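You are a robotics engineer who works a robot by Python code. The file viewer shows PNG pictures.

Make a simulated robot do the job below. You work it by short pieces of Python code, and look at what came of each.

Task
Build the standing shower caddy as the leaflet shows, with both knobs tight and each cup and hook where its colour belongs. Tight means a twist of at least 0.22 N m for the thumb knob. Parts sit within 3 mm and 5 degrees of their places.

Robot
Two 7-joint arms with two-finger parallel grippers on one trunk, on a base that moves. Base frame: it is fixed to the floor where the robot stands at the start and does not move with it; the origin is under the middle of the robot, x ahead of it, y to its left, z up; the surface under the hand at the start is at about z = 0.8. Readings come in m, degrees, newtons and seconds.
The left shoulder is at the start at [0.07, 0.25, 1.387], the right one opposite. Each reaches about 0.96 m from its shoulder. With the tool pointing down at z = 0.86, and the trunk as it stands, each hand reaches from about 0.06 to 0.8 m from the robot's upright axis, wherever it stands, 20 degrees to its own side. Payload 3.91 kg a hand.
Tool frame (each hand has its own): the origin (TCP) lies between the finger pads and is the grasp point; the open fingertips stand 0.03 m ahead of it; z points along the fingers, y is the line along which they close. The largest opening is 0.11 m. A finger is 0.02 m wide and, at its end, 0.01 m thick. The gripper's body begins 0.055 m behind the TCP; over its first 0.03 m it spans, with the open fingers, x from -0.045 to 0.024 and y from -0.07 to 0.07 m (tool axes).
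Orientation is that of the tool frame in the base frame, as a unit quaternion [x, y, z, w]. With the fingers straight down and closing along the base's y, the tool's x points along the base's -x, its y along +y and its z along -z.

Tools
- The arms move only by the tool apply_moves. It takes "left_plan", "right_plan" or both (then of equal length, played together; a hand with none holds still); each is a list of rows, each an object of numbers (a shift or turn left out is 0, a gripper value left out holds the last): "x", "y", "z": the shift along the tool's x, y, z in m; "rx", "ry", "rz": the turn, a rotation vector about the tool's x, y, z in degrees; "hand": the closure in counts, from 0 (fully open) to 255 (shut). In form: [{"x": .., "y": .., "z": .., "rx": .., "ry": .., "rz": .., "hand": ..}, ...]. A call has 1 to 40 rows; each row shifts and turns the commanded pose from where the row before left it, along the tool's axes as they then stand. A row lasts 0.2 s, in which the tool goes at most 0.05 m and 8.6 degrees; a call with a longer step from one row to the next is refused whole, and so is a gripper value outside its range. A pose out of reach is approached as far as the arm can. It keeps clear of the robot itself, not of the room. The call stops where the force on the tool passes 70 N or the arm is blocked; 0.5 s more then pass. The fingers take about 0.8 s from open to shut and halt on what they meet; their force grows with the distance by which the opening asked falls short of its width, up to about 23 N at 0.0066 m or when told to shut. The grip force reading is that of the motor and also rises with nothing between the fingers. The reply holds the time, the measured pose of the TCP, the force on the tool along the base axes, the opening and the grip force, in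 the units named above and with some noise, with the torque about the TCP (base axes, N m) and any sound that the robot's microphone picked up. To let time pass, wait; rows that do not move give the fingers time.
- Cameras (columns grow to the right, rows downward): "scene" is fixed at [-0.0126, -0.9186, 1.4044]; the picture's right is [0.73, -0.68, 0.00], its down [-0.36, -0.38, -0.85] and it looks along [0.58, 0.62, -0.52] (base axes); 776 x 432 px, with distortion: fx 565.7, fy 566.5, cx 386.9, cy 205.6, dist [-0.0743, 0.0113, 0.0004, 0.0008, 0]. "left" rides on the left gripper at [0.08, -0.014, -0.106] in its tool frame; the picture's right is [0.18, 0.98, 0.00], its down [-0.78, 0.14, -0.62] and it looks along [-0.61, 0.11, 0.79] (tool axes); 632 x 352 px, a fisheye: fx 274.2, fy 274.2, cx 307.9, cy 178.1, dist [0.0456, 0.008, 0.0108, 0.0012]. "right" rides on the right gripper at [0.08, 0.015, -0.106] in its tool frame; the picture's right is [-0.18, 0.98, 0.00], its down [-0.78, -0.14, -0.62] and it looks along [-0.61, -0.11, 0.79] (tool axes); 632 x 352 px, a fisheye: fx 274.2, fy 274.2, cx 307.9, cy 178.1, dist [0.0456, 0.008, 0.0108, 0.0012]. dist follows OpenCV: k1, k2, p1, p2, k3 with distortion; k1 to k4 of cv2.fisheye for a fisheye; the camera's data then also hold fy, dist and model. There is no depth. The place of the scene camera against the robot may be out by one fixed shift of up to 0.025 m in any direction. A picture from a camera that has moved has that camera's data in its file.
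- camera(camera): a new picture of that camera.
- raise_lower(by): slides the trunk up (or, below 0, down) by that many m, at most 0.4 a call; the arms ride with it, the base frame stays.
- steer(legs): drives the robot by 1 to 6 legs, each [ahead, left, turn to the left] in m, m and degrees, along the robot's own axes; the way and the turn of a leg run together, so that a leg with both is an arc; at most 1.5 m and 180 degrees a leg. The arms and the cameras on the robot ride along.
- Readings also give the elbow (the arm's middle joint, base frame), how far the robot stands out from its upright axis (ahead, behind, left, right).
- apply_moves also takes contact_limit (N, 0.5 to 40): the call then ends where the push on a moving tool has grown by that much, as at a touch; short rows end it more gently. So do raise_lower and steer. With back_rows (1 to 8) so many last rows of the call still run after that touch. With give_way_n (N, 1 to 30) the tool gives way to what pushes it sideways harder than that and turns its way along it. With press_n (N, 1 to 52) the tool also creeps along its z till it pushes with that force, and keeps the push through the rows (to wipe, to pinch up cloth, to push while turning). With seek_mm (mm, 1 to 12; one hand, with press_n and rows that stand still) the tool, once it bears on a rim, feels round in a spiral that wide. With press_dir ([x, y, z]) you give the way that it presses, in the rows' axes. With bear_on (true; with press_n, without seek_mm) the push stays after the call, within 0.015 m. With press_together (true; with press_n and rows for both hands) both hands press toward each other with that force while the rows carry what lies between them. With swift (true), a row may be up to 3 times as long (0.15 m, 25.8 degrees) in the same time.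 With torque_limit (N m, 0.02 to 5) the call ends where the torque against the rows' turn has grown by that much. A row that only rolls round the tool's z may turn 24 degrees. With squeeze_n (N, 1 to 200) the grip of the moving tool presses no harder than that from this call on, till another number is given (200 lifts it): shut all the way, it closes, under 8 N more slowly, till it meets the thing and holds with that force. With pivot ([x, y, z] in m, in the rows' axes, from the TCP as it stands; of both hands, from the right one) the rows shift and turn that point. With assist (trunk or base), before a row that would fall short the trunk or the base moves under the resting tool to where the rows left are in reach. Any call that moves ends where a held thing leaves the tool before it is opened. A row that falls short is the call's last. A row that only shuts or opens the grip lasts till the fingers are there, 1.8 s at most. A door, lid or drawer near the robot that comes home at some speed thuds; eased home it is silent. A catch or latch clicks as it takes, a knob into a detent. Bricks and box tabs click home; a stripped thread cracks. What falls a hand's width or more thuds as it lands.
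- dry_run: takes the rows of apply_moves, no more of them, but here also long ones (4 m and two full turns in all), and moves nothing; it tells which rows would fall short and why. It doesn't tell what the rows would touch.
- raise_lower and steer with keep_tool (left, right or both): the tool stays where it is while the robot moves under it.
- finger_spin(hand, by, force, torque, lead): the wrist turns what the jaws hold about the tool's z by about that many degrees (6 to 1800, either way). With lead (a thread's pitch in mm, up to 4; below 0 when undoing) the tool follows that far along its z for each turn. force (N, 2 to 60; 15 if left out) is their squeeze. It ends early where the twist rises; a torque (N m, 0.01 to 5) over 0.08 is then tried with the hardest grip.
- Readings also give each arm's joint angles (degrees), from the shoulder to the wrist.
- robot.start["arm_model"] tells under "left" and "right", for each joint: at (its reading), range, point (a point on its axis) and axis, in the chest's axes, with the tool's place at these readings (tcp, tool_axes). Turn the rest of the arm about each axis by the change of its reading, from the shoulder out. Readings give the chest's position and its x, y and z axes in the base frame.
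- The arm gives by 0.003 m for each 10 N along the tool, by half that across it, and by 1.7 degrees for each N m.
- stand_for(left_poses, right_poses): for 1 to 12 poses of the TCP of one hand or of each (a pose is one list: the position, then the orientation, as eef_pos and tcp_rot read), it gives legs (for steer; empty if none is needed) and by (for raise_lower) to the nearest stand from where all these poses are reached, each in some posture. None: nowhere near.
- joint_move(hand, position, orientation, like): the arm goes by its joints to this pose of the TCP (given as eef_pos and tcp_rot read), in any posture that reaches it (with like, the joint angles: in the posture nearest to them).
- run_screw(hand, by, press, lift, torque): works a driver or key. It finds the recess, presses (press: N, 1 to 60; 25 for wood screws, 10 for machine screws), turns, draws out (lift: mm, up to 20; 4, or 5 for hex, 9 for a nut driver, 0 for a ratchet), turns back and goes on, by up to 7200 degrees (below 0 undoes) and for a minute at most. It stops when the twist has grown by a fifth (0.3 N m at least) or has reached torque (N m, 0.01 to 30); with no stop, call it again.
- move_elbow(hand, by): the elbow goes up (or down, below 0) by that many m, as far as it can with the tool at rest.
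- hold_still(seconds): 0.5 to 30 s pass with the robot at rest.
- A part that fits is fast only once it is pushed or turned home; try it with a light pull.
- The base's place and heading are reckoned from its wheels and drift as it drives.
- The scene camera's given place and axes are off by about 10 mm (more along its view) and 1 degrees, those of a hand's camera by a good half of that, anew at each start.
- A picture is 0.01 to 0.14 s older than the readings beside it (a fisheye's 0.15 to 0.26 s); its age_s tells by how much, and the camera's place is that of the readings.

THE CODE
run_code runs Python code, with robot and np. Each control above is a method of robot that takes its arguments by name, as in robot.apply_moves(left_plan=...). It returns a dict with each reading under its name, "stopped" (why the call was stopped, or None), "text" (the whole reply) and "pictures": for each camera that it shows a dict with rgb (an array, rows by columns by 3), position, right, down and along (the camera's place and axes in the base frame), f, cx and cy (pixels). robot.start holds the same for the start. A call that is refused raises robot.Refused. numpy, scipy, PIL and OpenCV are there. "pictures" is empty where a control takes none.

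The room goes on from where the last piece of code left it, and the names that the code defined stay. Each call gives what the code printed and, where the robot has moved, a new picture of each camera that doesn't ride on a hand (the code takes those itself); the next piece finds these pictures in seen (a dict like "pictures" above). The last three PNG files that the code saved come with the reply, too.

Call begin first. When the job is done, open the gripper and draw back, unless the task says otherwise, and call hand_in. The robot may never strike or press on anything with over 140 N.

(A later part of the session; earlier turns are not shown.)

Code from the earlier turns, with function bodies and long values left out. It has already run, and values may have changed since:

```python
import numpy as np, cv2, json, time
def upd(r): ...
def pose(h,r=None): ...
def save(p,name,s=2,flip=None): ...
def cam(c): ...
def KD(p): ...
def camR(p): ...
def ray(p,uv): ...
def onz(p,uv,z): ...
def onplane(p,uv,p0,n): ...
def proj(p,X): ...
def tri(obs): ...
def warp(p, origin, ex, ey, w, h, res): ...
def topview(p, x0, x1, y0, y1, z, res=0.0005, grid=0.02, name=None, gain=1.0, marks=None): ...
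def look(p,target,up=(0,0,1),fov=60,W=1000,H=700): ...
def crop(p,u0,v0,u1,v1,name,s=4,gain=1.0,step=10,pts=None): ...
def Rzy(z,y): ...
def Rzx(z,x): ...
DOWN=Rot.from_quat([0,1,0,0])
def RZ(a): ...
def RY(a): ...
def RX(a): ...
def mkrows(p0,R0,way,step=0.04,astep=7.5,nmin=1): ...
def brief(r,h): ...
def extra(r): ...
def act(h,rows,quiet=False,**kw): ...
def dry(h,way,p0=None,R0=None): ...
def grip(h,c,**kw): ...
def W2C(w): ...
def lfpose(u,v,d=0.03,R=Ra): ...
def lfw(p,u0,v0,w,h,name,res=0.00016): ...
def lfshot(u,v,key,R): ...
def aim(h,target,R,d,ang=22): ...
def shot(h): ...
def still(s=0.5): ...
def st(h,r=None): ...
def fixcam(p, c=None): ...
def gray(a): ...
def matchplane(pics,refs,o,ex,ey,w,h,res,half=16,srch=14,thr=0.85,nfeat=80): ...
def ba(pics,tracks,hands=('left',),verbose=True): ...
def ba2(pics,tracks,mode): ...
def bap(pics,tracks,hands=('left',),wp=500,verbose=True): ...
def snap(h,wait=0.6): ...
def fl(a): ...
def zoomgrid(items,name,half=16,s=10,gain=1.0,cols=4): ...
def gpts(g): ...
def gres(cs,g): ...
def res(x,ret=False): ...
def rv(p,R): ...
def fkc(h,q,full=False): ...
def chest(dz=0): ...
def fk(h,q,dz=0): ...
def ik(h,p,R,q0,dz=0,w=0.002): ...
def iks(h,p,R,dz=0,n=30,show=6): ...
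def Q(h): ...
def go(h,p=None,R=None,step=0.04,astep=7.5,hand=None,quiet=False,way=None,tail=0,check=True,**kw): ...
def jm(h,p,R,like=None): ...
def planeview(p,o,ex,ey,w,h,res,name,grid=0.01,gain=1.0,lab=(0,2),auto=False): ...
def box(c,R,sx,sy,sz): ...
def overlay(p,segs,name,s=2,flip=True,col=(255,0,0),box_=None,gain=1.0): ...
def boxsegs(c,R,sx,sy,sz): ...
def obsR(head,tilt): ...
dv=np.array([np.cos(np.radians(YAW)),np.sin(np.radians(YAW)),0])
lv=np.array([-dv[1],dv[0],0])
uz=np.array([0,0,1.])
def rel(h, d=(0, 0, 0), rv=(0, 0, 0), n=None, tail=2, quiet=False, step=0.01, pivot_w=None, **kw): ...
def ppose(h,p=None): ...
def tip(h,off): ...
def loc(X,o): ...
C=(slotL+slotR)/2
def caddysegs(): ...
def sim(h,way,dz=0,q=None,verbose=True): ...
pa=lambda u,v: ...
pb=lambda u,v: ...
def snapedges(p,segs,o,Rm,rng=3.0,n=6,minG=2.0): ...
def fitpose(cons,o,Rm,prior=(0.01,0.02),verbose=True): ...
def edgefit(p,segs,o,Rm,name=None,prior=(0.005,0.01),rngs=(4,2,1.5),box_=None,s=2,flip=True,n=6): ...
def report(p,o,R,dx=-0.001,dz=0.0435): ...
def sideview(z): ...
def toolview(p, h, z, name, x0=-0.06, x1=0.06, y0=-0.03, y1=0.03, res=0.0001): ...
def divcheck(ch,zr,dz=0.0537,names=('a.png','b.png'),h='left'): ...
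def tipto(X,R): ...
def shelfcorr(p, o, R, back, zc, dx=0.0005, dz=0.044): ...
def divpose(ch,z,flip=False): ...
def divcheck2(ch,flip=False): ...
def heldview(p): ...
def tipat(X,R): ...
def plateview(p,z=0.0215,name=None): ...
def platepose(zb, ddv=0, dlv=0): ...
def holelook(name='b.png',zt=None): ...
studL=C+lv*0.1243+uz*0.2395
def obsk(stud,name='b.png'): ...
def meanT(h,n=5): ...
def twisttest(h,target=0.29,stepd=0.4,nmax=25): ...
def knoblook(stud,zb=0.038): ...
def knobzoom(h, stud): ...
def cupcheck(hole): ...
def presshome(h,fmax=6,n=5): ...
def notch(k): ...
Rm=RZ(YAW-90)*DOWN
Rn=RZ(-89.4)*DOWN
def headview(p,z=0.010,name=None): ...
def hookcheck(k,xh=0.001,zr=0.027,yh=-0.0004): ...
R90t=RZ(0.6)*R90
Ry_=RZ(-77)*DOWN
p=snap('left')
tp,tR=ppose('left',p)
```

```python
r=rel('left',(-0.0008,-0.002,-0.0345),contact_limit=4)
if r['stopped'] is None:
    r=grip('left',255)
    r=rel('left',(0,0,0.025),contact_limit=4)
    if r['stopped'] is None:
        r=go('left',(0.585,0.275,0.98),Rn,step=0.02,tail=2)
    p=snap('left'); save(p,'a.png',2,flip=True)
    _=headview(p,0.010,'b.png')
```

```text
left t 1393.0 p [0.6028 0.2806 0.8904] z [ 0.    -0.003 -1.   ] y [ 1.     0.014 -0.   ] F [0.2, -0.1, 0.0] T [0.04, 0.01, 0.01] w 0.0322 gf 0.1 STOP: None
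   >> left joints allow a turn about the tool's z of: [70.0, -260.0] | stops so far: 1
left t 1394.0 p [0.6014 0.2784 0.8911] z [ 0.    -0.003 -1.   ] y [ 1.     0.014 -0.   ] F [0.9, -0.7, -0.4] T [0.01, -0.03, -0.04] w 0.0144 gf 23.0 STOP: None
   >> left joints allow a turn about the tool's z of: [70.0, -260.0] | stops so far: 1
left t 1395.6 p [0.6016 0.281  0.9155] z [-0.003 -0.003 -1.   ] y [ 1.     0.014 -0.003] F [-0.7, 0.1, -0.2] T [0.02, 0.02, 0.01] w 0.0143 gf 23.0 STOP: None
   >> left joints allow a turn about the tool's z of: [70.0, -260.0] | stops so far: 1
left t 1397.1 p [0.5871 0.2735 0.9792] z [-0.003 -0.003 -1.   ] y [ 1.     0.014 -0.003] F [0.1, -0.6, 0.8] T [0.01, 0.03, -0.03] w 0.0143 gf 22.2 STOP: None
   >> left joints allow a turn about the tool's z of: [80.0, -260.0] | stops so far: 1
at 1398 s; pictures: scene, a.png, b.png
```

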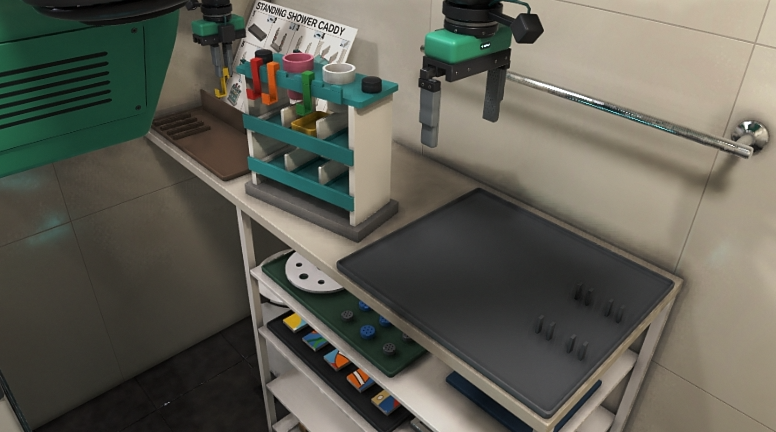

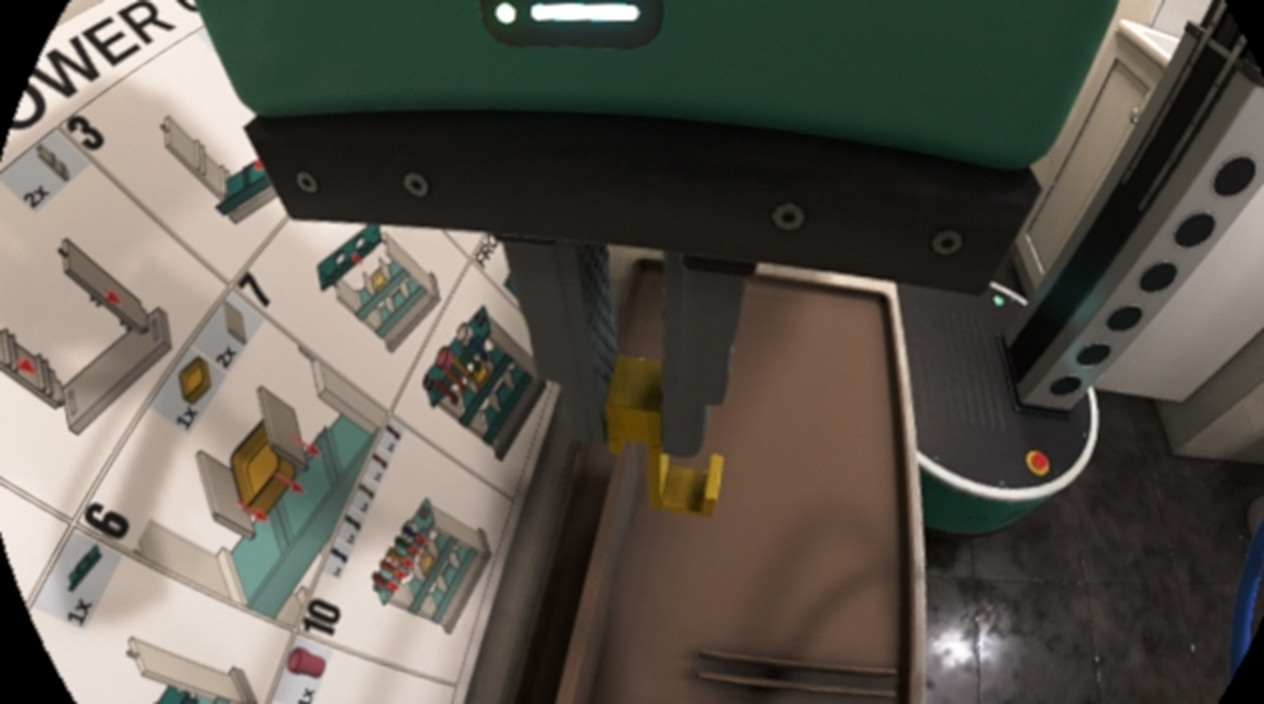

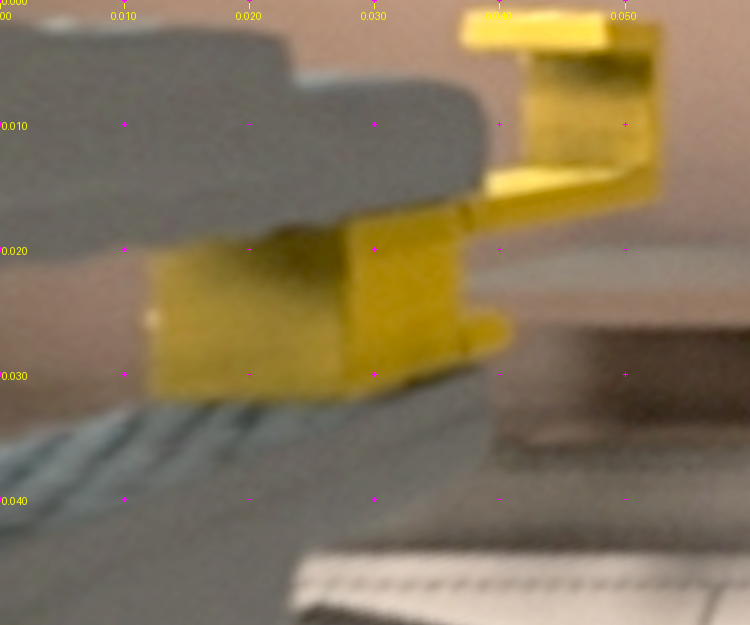

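```python
k=2
r=go('left',way=[((0.50,0.20,1.19),Rn),(notch(k)+uz*0.115-dv*0.01,Rm)],step=0.03,tail=2)
r=go('left',notch(k)+uz*0.054-dv*0.004,Rm,step=0.01,tail=2,contact_limit=3)
p=hookcheck(k,-0.0002,0.027)
```

```text
left t 1402.7 p [ 0.4834 -0.1524  1.1892] z [ 0.009  0.005 -1.   ] y [0.979 0.204 0.01 ] F [-0.8, 0.1, 0.4] T [0.03, 0.02, -0.01] w 0.0143 gf 23.1 STOP: None
   >> left joints allow a turn about the tool's z of: [160.0, -170.0] | stops so far: 1
left t 1405.8 p [ 0.4931 -0.1481  1.1282] z [-0.003 -0.    -1.   ] y [ 0.976  0.218 -0.003] F [-0.3, 0.1, -0.1] T [0.02, 0.01, 0.04] w 0.0143 gf 23.5 STOP: None
   >> left joints allow a turn about the tool's z of: [160.0, -180.0] | stops so far: 1
slot roof rel notch floor [-3.33 -0.47 25.41] rot [-0.05 -0.02  0.16]
at 1406 s; pictures: scene, a.png, b.png
```

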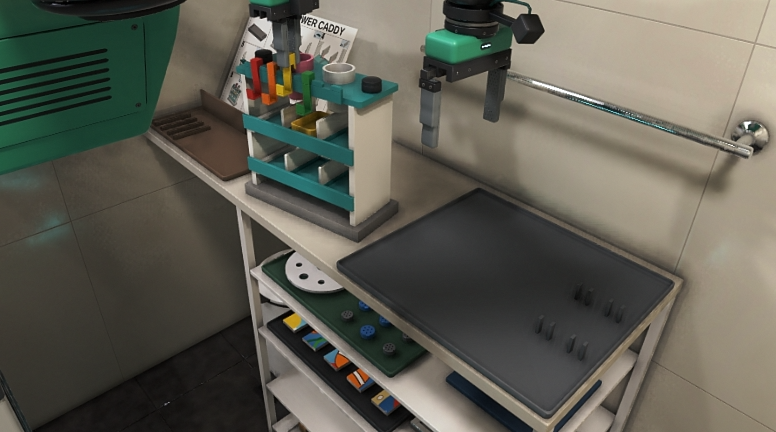

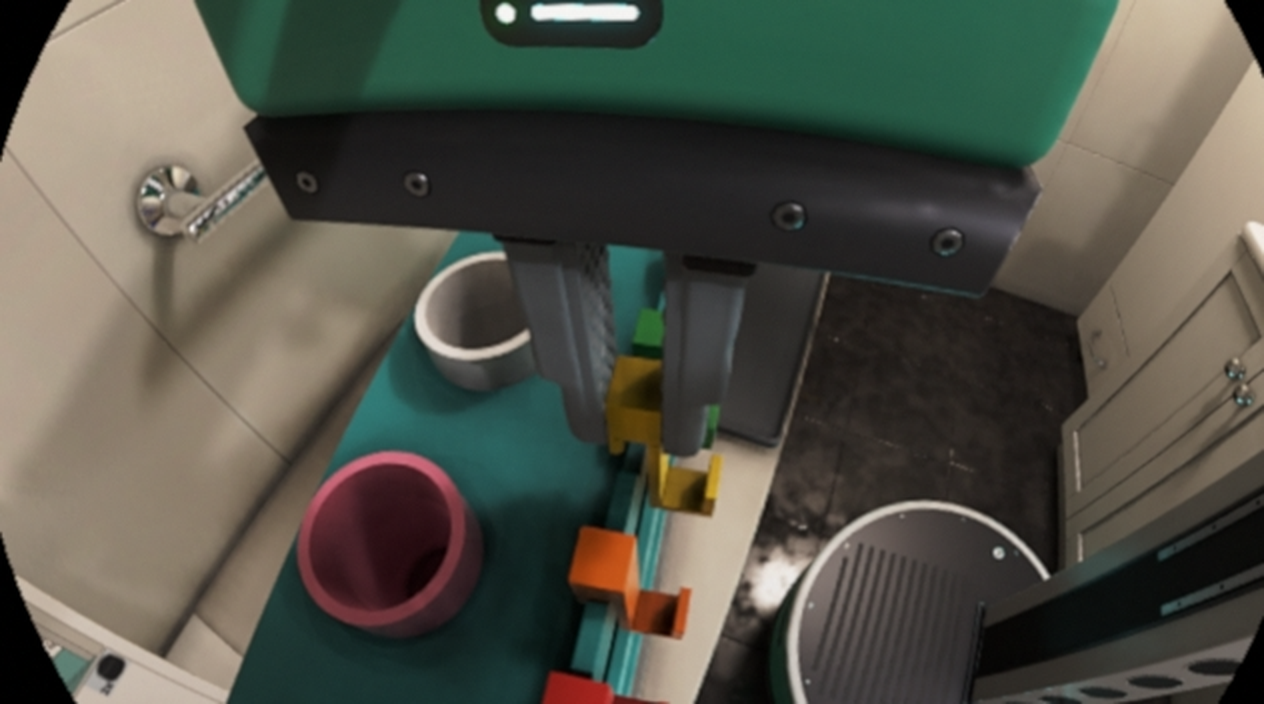

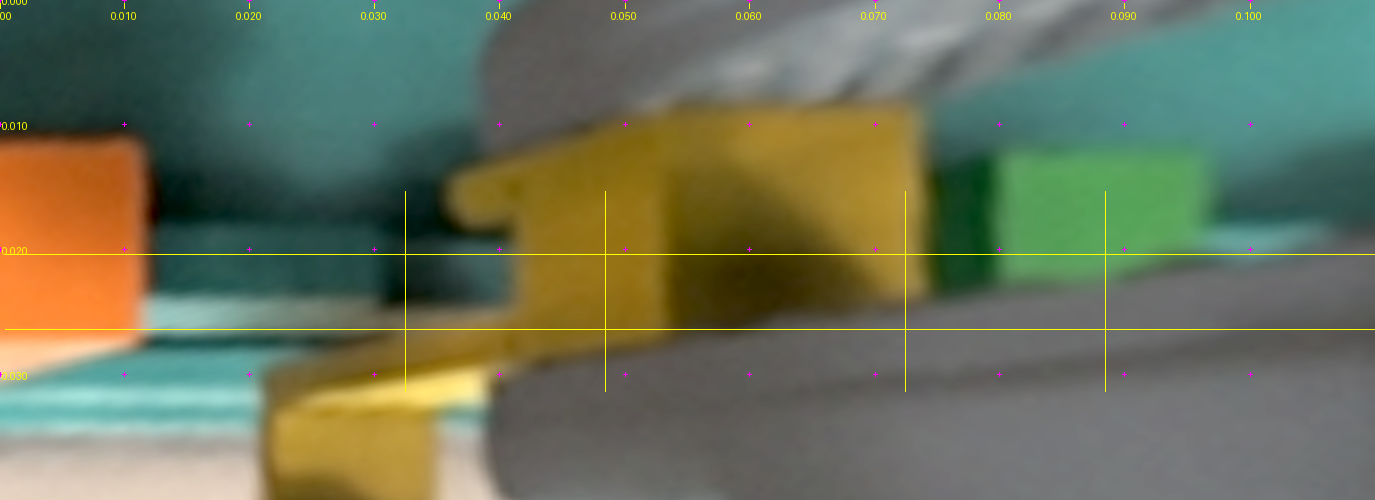

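```python
r=rel('left',dv*0.0024+lv*0.0002-uz*0.009,contact_limit=3)
p=hookcheck(k,-0.0002,0.027)
```

```text
left t 1407.3 p [ 0.4971 -0.1474  1.119 ] z [-0.001 -0.002 -1.   ] y [ 0.976  0.218 -0.002] F [-0.1, -0.1, 0.3] T [-0.01, -0.02, 0.0] w 0.0143 gf 22.8 STOP: None
   >> left joints allow a turn about the tool's z of: [160.0, -180.0] | stops so far: 1
slot roof rel notch floor [-2.32  2.36 16.97] rot [-0.08  0.13  0.25]
at 1408 s; pictures: scene, a.png, b.png
```

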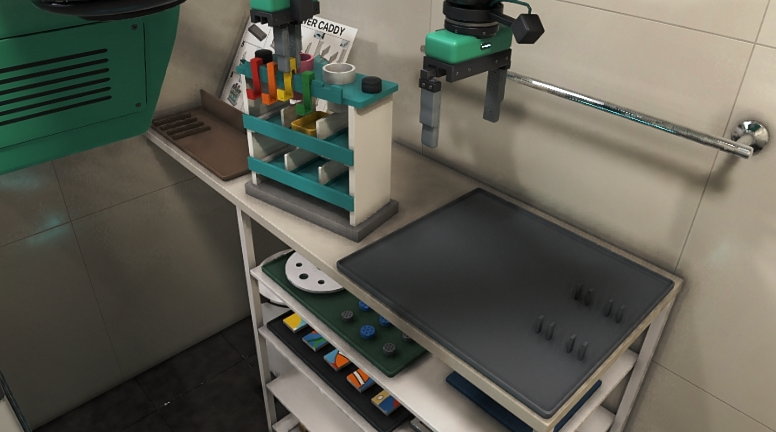

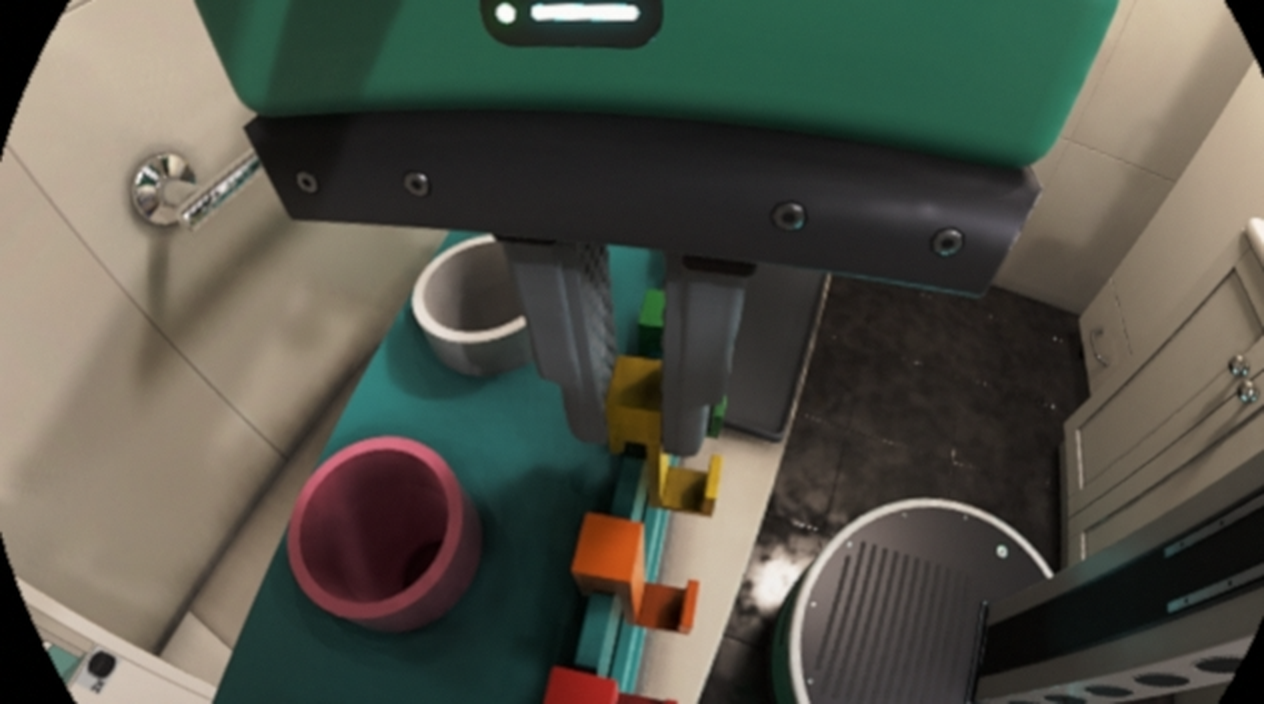

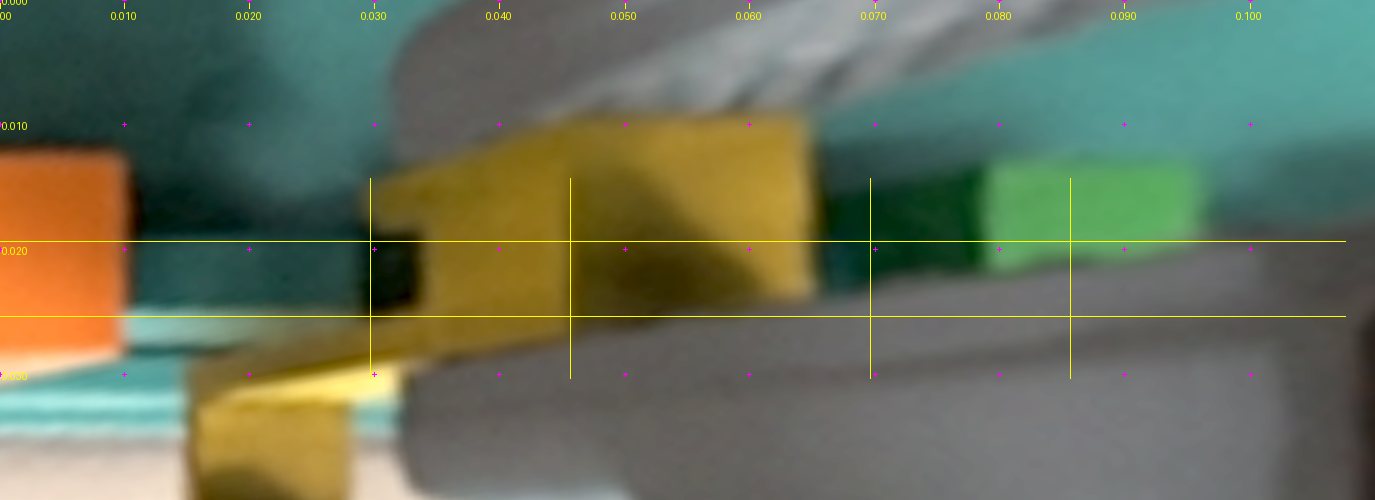

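```python
r=rel('left',dv*0.0003-lv*0.001-uz*0.004,contact_limit=3,step=0.004)
r=rel('left',-uz*0.013,contact_limit=3,step=0.004)
p=hookcheck(k,-0.0002,0.027)
```

```text
left t 1408.9 p [ 0.4962 -0.1469  1.1154] z [-0.001 -0.002 -1.   ] y [ 0.976  0.218 -0.002] F [-0.1, 1.0, 0.5] T [-0.03, -0.02, 0.02] w 0.0143 gf 23.1 STOP: None
   >> left joints allow a turn about the tool's z of: [160.0, -180.0] | stops so far: 1
left t 1410.5 p [ 0.4972 -0.1479  1.1017] z [-0.001 -0.002 -1.   ] y [ 0.976  0.218 -0.002] F [0.0, -0.6, -0.1] T [-0.02, 0.03, -0.02] w 0.0143 gf 22.5 STOP: stopped in row 6 (left hand): the force on the tool changed by as much as was asked; the commanded pose now lies on the row's line, as far along as the tool got
   >> left joints allow a turn about the tool's z of: [160.0, -180.0] | stops so far: 1 | stopped in row 6 (left hand): the force on the tool changed by as much as was asked; the commanded pose now lies on the row's line, as far along as the tool got
slot roof rel notch floor [-2.33  0.3   0.44] rot [-0.1   0.04  0.13]
at 1411 s; pictures: scene, a.png, b.png
```

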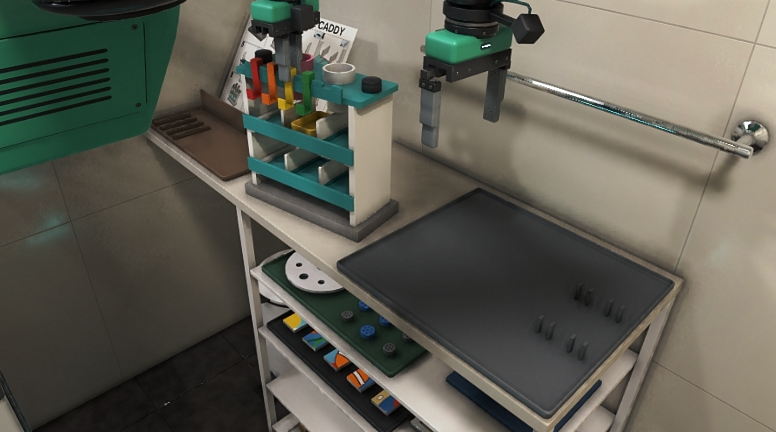

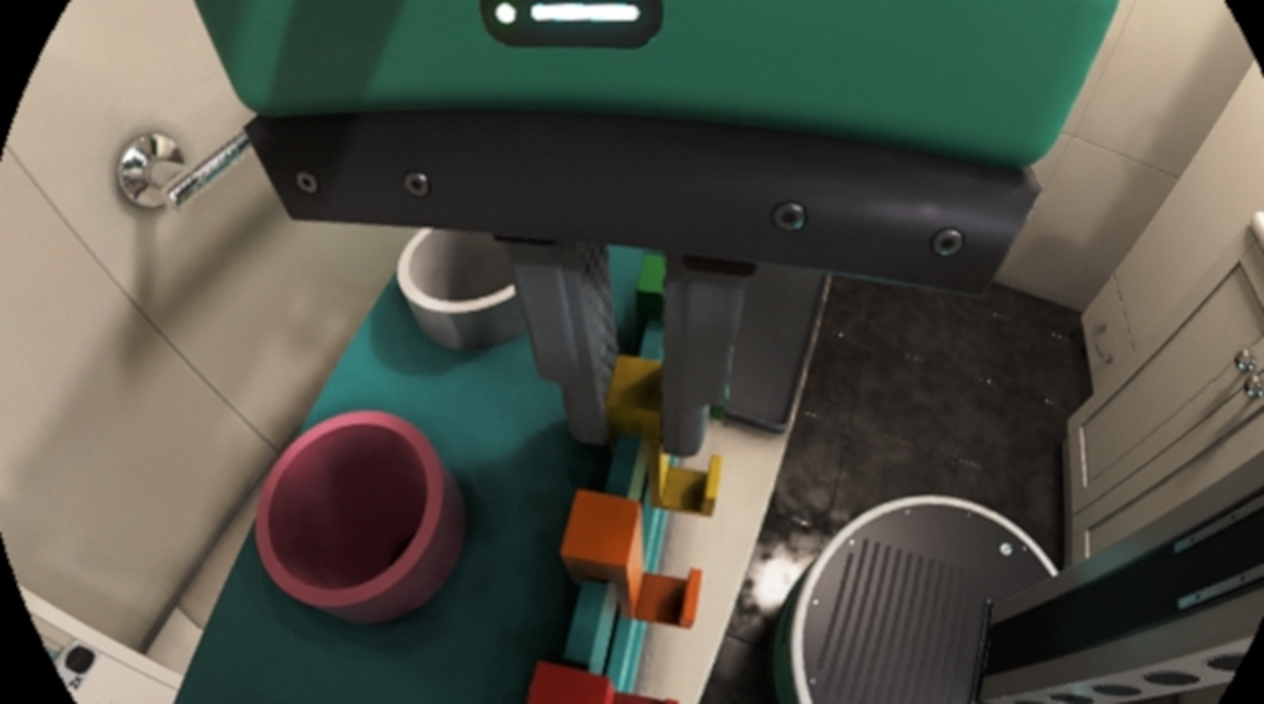

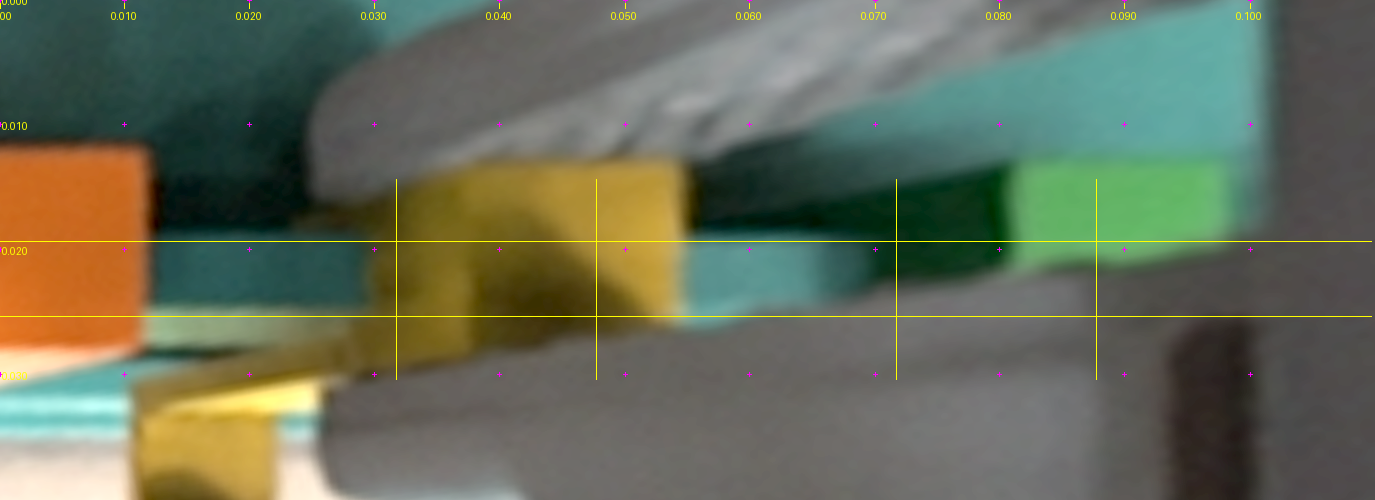

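```python
presshome('left',3.5)
r=grip('left',W2C(0.028))
r=rel('left',uz*0.05,contact_limit=4)
p=snap('left'); save(p,'a.png',2,flip=True)
planeview(p,notch(k)+uz*0.0175+dv*0.02+lv*0.09,-lv,-dv,0.15,0.05,0.0001,'b.png',lab=None,auto=True);
# plan for blue
Rb_=RZ(-160)*DOWN
print(Rb_.as_matrix().T.round(2))
bt=np.array([0.5964,0.0762,0.8797])
sim('left',[(notch(2)+uz*0.115,Rm),((0.52,0.16,1.19),Rm),((0.56,0.15,1.0),Rb_),((0.58,0.12,0.92),Rb_),(bt,Rb_)])
print('blue in caddy frame',loc(bt,C).round(1))
```

```text
0 [-59.6   0.1 277.3] [-0.4  0.6  2.6] []
1 [-59.7   0.1 277.3] [0.8 0.3 4.9] []
left t 1415.0 p [ 0.4958 -0.1473  1.1017] z [-0.003 -0.    -1.   ] y [ 0.976  0.218 -0.003] F [0.8, 0.2, -0.7] T [-0.01, 0.02, -0.02] w 0.0284 gf 0.1 STOP: None
   >> left joints allow a turn about the tool's z of: [160.0, -180.0] | stops so far: 1
left t 1417.5 p [ 0.4958 -0.1471  1.1521] z [ 0.    -0.003 -1.   ] y [ 0.976  0.218 -0.   ] F [-0.1, 0.5, -0.3] T [0.02, 0.0, -0.01] w 0.0284 gf 0.0 STOP: None
   >> left joints allow a turn about the tool's z of: [160.0, -180.0] | stops so far: 1
[[ 0.94  0.34  0.  ]
 [ 0.34 -0.94  0.  ]
 [ 0.    0.   -1.  ]]
  q [ 82.  51. -83. 122.  87. -94.  -7.] err 0.0 elbow [0.357 0.194 1.357]
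  q [ 81.  81. -82. 104.  89. -90. -54.] err 0.0 elbow [0.173 0.289 1.38 ]
  q [  68.   70.  -91.   91.   82.  -68. -137.] err 0.0 elbow [0.237 0.265 1.33 ]
  q [  62.   61.  -93.   82.   79.  -61. -135.] err 0.0 elbow [0.278 0.237 1.29 ]
  q [  60.   54.  -94.   78.   77.  -59. -132.] err 0.0 elbow [0.309 0.208 1.263]
  max elbow y 0.289
blue in caddy frame [ 86.5 198.1  55.2]
at 1418 s; pictures: scene, a.png, b.png
```

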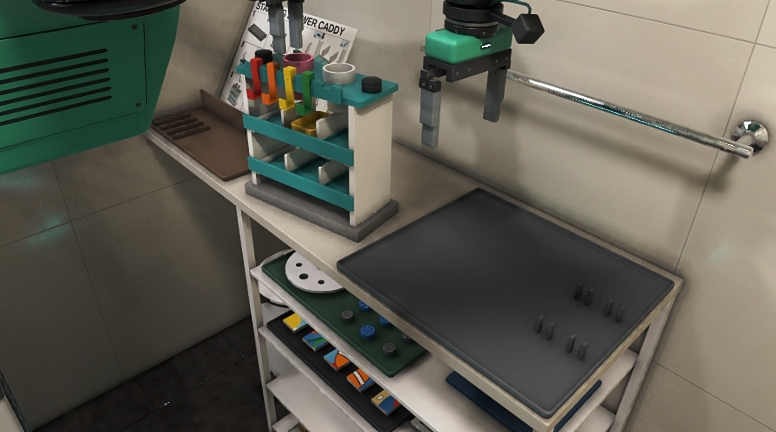

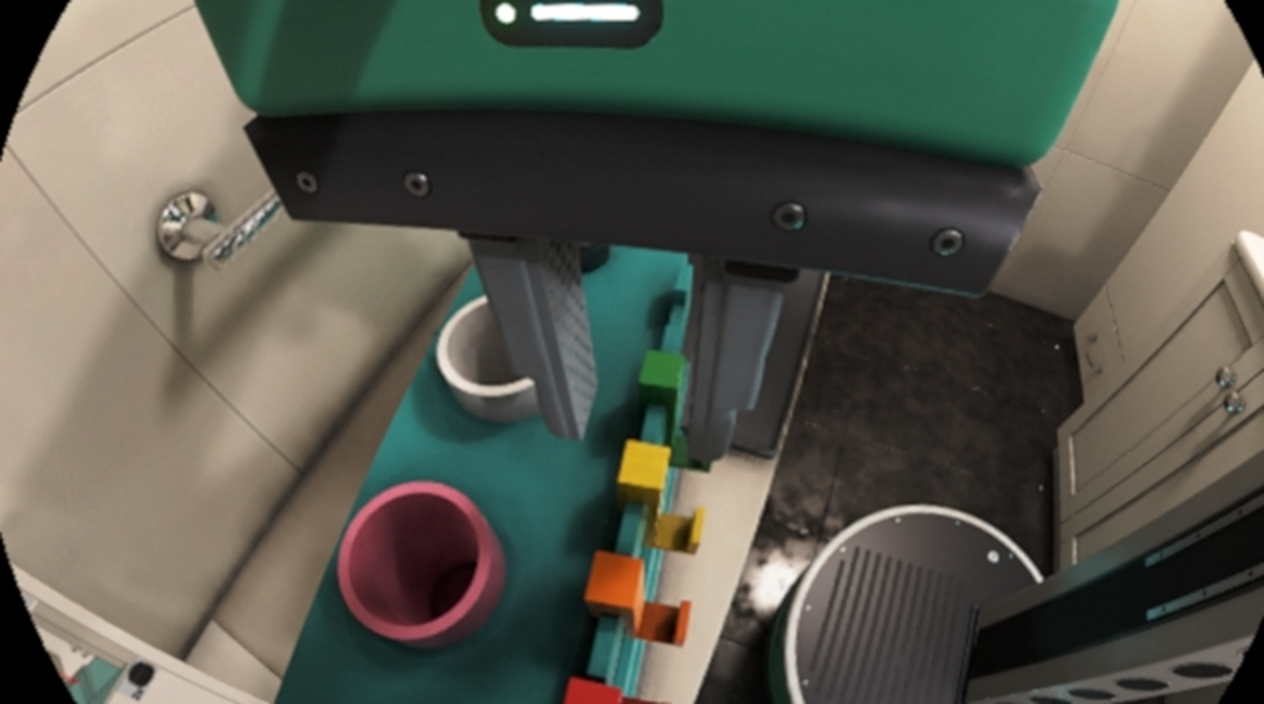

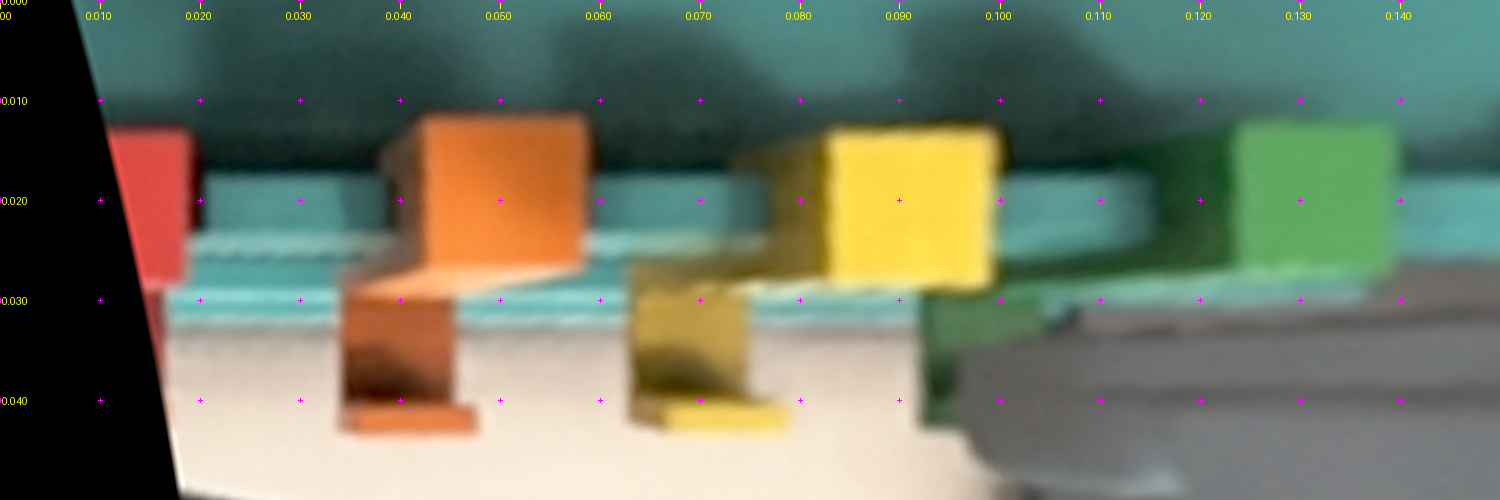

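```python
Rbt=Rb_*RY(-8); Rmt=Rm*RY(-8)
print(Rbt.as_matrix().T.round(3), loc(studL,C))
btop=np.array([0.5964,0.0762,0.8697]); btcp=btop-uz*0.010-Rbt.apply([0,0,0.020])
for off in [(-0.045,0.06,-0.055),(-0.045,0.06,-0.085),(0,0,-0.19),(0.10,-0.014,-0.09)]: print(off,loc(btcp+Rbt.apply(off),C).round(0),(btcp+Rbt.apply(off)).round(3))
r=go('left',way=[(notch(2)+uz*0.115,Rm),((0.52,0.16,1.19),Rm),((0.55,0.16,1.05),Rb_),((0.585,0.125,0.935),Rbt)],step=0.03,hand=W2C(0.032),tail=3)
p=snap('left'); save(p,'a.png',2,flip=True); tp,tR=ppose('left',p); print(tp,Q('left'))
planeview(p,(0.565,0.11,0.8697),(1,0,0),(0,-1,0),0.065,0.06,0.00008,'b.png',lab=(0,1),auto=True);
```

```text
[[ 0.931  0.339 -0.139]
 [ 0.342 -0.94   0.   ]
 [-0.131 -0.048 -0.99 ]] [ -0.  124.3 239.5]
(-0.045, 0.06, -0.055) [ 61. 134. 116.] [0.585 0.008 0.94 ]
(-0.045, 0.06, -0.085) [ 65. 135. 145.] [0.589 0.01  0.97 ]
(0, 0, -0.19) [115. 202. 243.] [0.624 0.086 1.068]
(0.1, -0.014, -0.09) [198. 227. 130.] [0.699 0.128 0.955]
left t 1425.4 p [0.5862 0.1253 0.9352] z [-0.127 -0.05  -0.991] y [ 0.338 -0.941  0.005] F [-0.4, 0.0, 0.0] T [-0.02, 0.01, -0.02] w 0.0323 gf 0.0 STOP: None
   >> left joints allow a turn about the tool's z of: [30.0, -310.0] | stops so far: 1
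[0.5853 0.1241 0.9354] [  64.    59.5  -91.4   78.    86.9  -69.8 -141.6]
at 1426 s; pictures: scene, a.png, b.png
```

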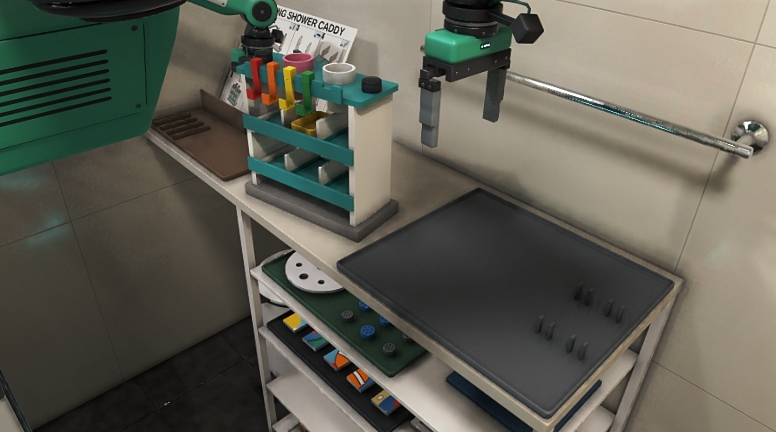

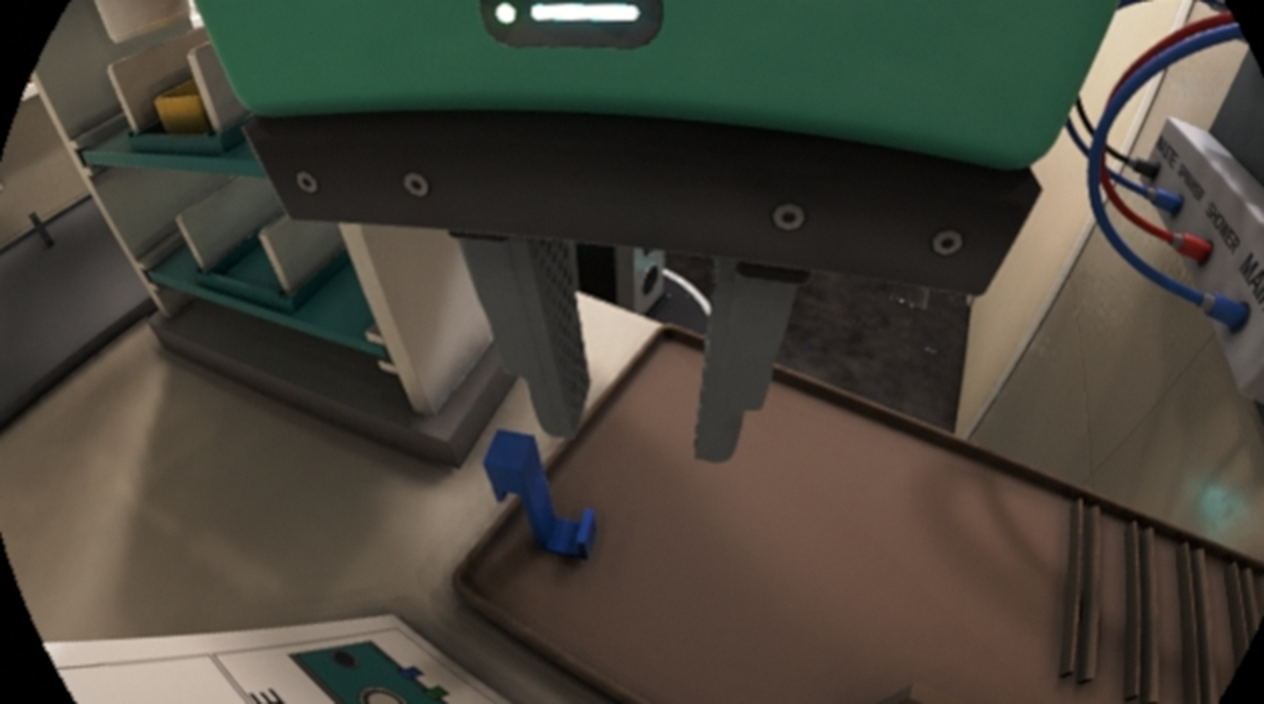

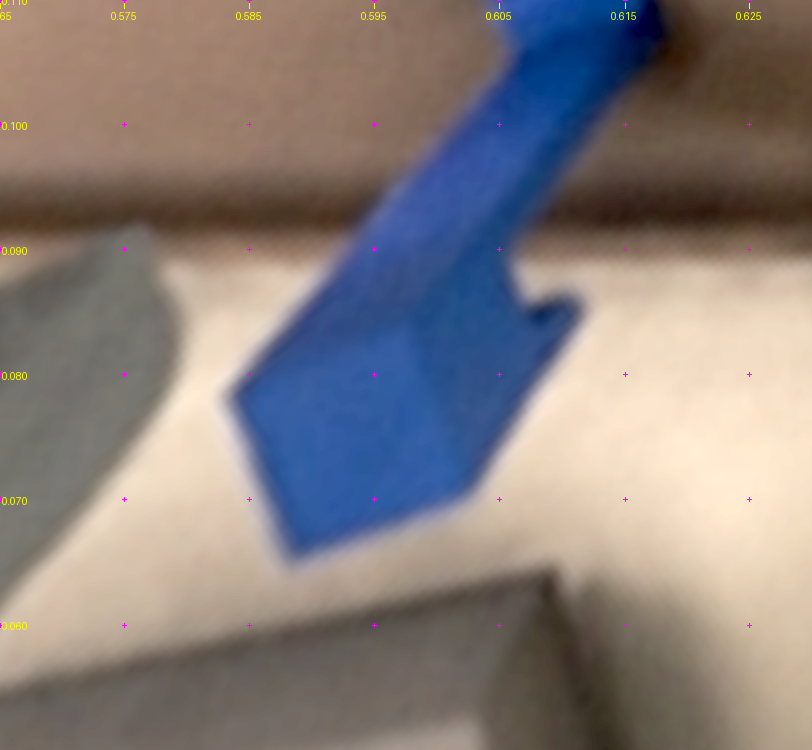

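```python
Rb_=RZ(-158)*DOWN; Rbt=Rb_*RY(-12); Rmt=Rm*RY(-12)
btop=np.array([0.5940,0.0758,0.8705]); btcp=btop-uz*0.010-Rbt.apply([0,0,0.020])
for off in [(-0.045,0.06,-0.055),(-0.045,0.06,-0.085),(0,0,-0.19),(0.10,-0.014,-0.09)]: print(off,loc(btcp+Rbt.apply(off),C).round(0),(btcp+Rbt.apply(off)).round(3))
r=go('left',btcp+uz*0.033,Rbt,step=0.01,tail=3,contact_limit=3)
p=snap('left'); save(p,'a.png',2,flip=True); tp,tR=ppose('left',p); print(tp,btcp,Q('left'))
planeview(p,(0.565,0.11,0.8705),(1,0,0),(0,-1,0),0.065,0.06,0.00008,'b.png',lab=(0,1),auto=True);
```

```text
(-0.045, 0.06, -0.055) [ 66. 134. 119.] [0.59  0.01  0.943]
(-0.045, 0.06, -0.085) [ 72. 135. 148.] [0.596 0.012 0.973]
(0, 0, -0.19) [127. 206. 241.] [0.634 0.092 1.066]
(0.1, -0.014, -0.09) [201. 232. 123.] [0.701 0.134 0.947]
left t 1428.9 p [0.5984 0.0771 0.9136] z [-0.19  -0.073 -0.979] y [ 0.374 -0.927 -0.003] F [0.1, -1.0, -0.6] T [-0.01, -0.01, -0.01] w 0.0323 gf 0.1 STOP: None
   >> left joints allow a turn about the tool's z of: [30.0, -310.0] | stops so far: 1
[0.5973 0.0754 0.9126] [0.5979 0.0774 0.8801] [  63.6   52.8  -92.5   73.9   89.   -71.6 -137.6]
at 1430 s; pictures: scene, a.png, b.png
```

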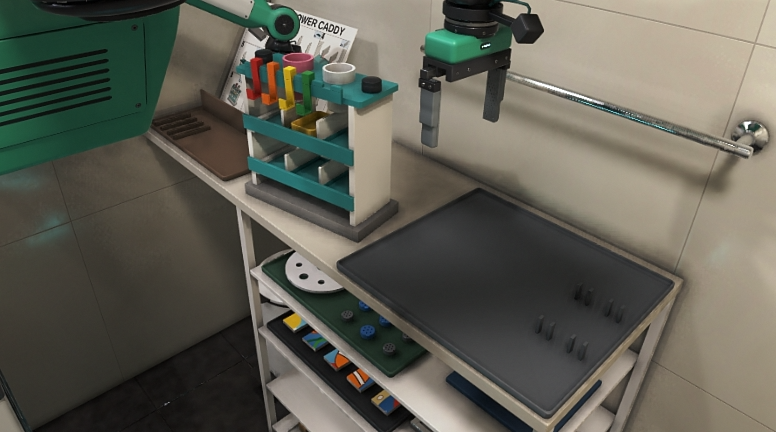

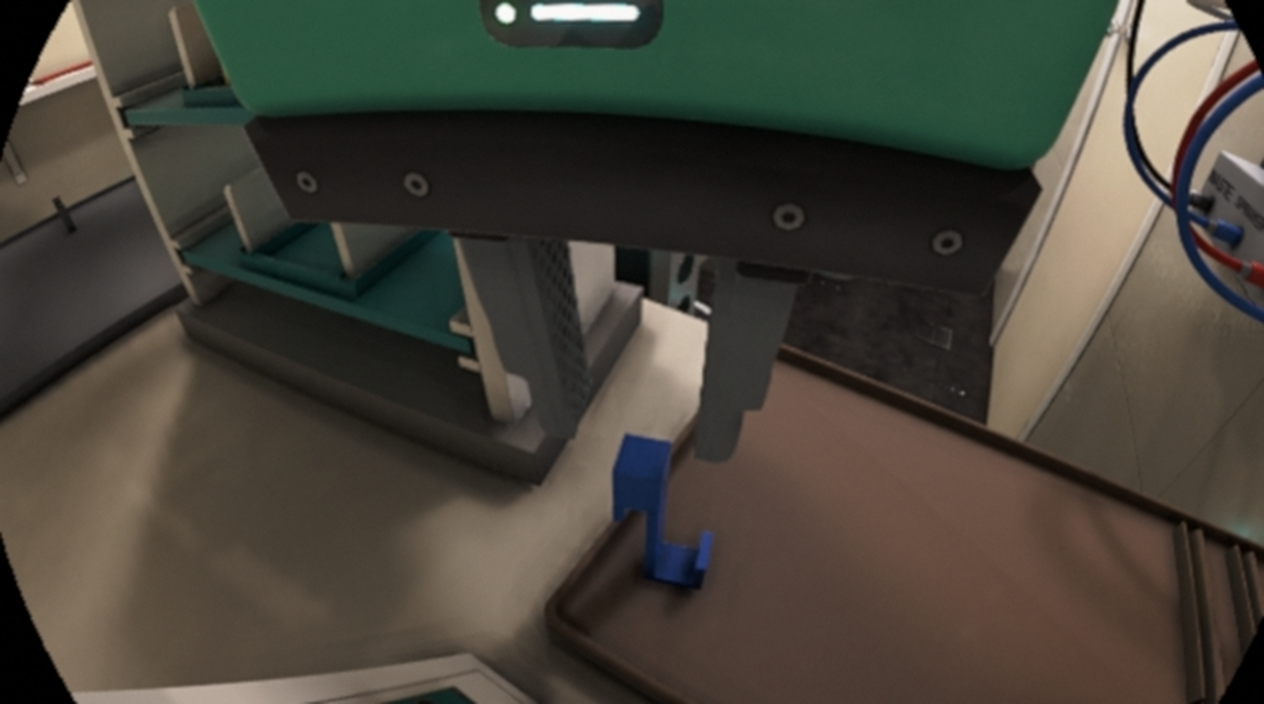

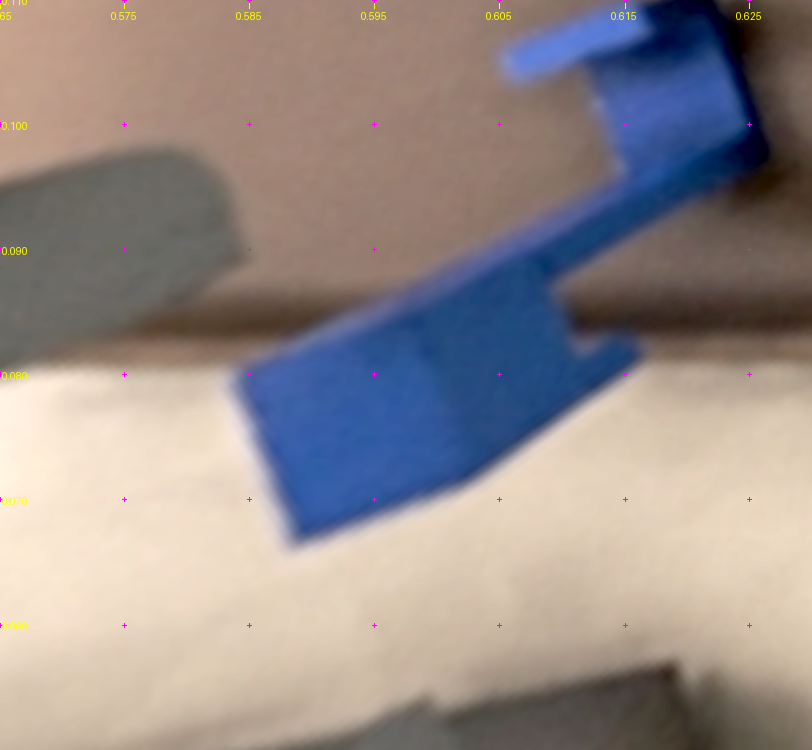

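```python
r=rel('left',(0,0.0015,-0.0325),rv=(0,0,-1.0),contact_limit=3)
if r['stopped'] is None:
    r=grip('left',255)
    r=rel('left',(0,0.002,0.022),contact_limit=3)
    if r['stopped'] is None:
        r=go('left',(0.585,0.15,0.95),Rbt,step=0.015,tail=2,contact_limit=4)
    p=snap('left'); save(p,'a.png',2,flip=True)
    tp,tR=ppose('left',p); hR=tR*RY(12)
    o=tp+tR.apply([0,0,0.02])+hR.apply([-0.02,-0.025,-0.010])
    planeview(p,o,hR.apply([1,0,0]),hR.apply([0,1,0]),0.07,0.05,0.00008,'b.png',lab=None,auto=True)
```

```text
left t 1431.5 p [0.5969 0.077  0.8804] z [-0.195 -0.073 -0.978] y [ 0.365 -0.931 -0.003] F [-0.4, 0.1, 0.0] T [-0.02, -0.01, 0.01] w 0.0323 gf 0.1 STOP: None
   >> left joints allow a turn about the tool's z of: [30.0, -310.0] | stops so far: 1
left t 1432.5 p [0.5974 0.0769 0.8802] z [-0.197 -0.074 -0.978] y [ 0.365 -0.931 -0.003] F [-0.1, 0.3, 0.9] T [0.03, 0.0, -0.03] w 0.0141 gf 23.1 STOP: None
   >> left joints allow a turn about the tool's z of: [30.0, -310.0] | stops so far: 1
left t 1433.9 p [0.5977 0.0792 0.9035] z [-0.197 -0.074 -0.978] y [ 0.365 -0.931 -0.003] F [0.0, -0.3, -0.1] T [0.03, 0.01, 0.02] w 0.0141 gf 23.0 STOP: None
   >> left joints allow a turn about the tool's z of: [30.0, -310.0] | stops so far: 1
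left t 1437.9 p [0.5861 0.151  0.9487] z [-0.197 -0.079 -0.977] y [ 0.373 -0.928 -0.001] F [0.4, -0.4, 0.7] T [0.02, -0.01, -0.02] w 0.0141 gf 23.0 STOP: None
   >> left joints allow a turn about the tool's z of: [20.0, -310.0] | stops so far: 1
at 1439 s; pictures: scene, a.png, b.png
```

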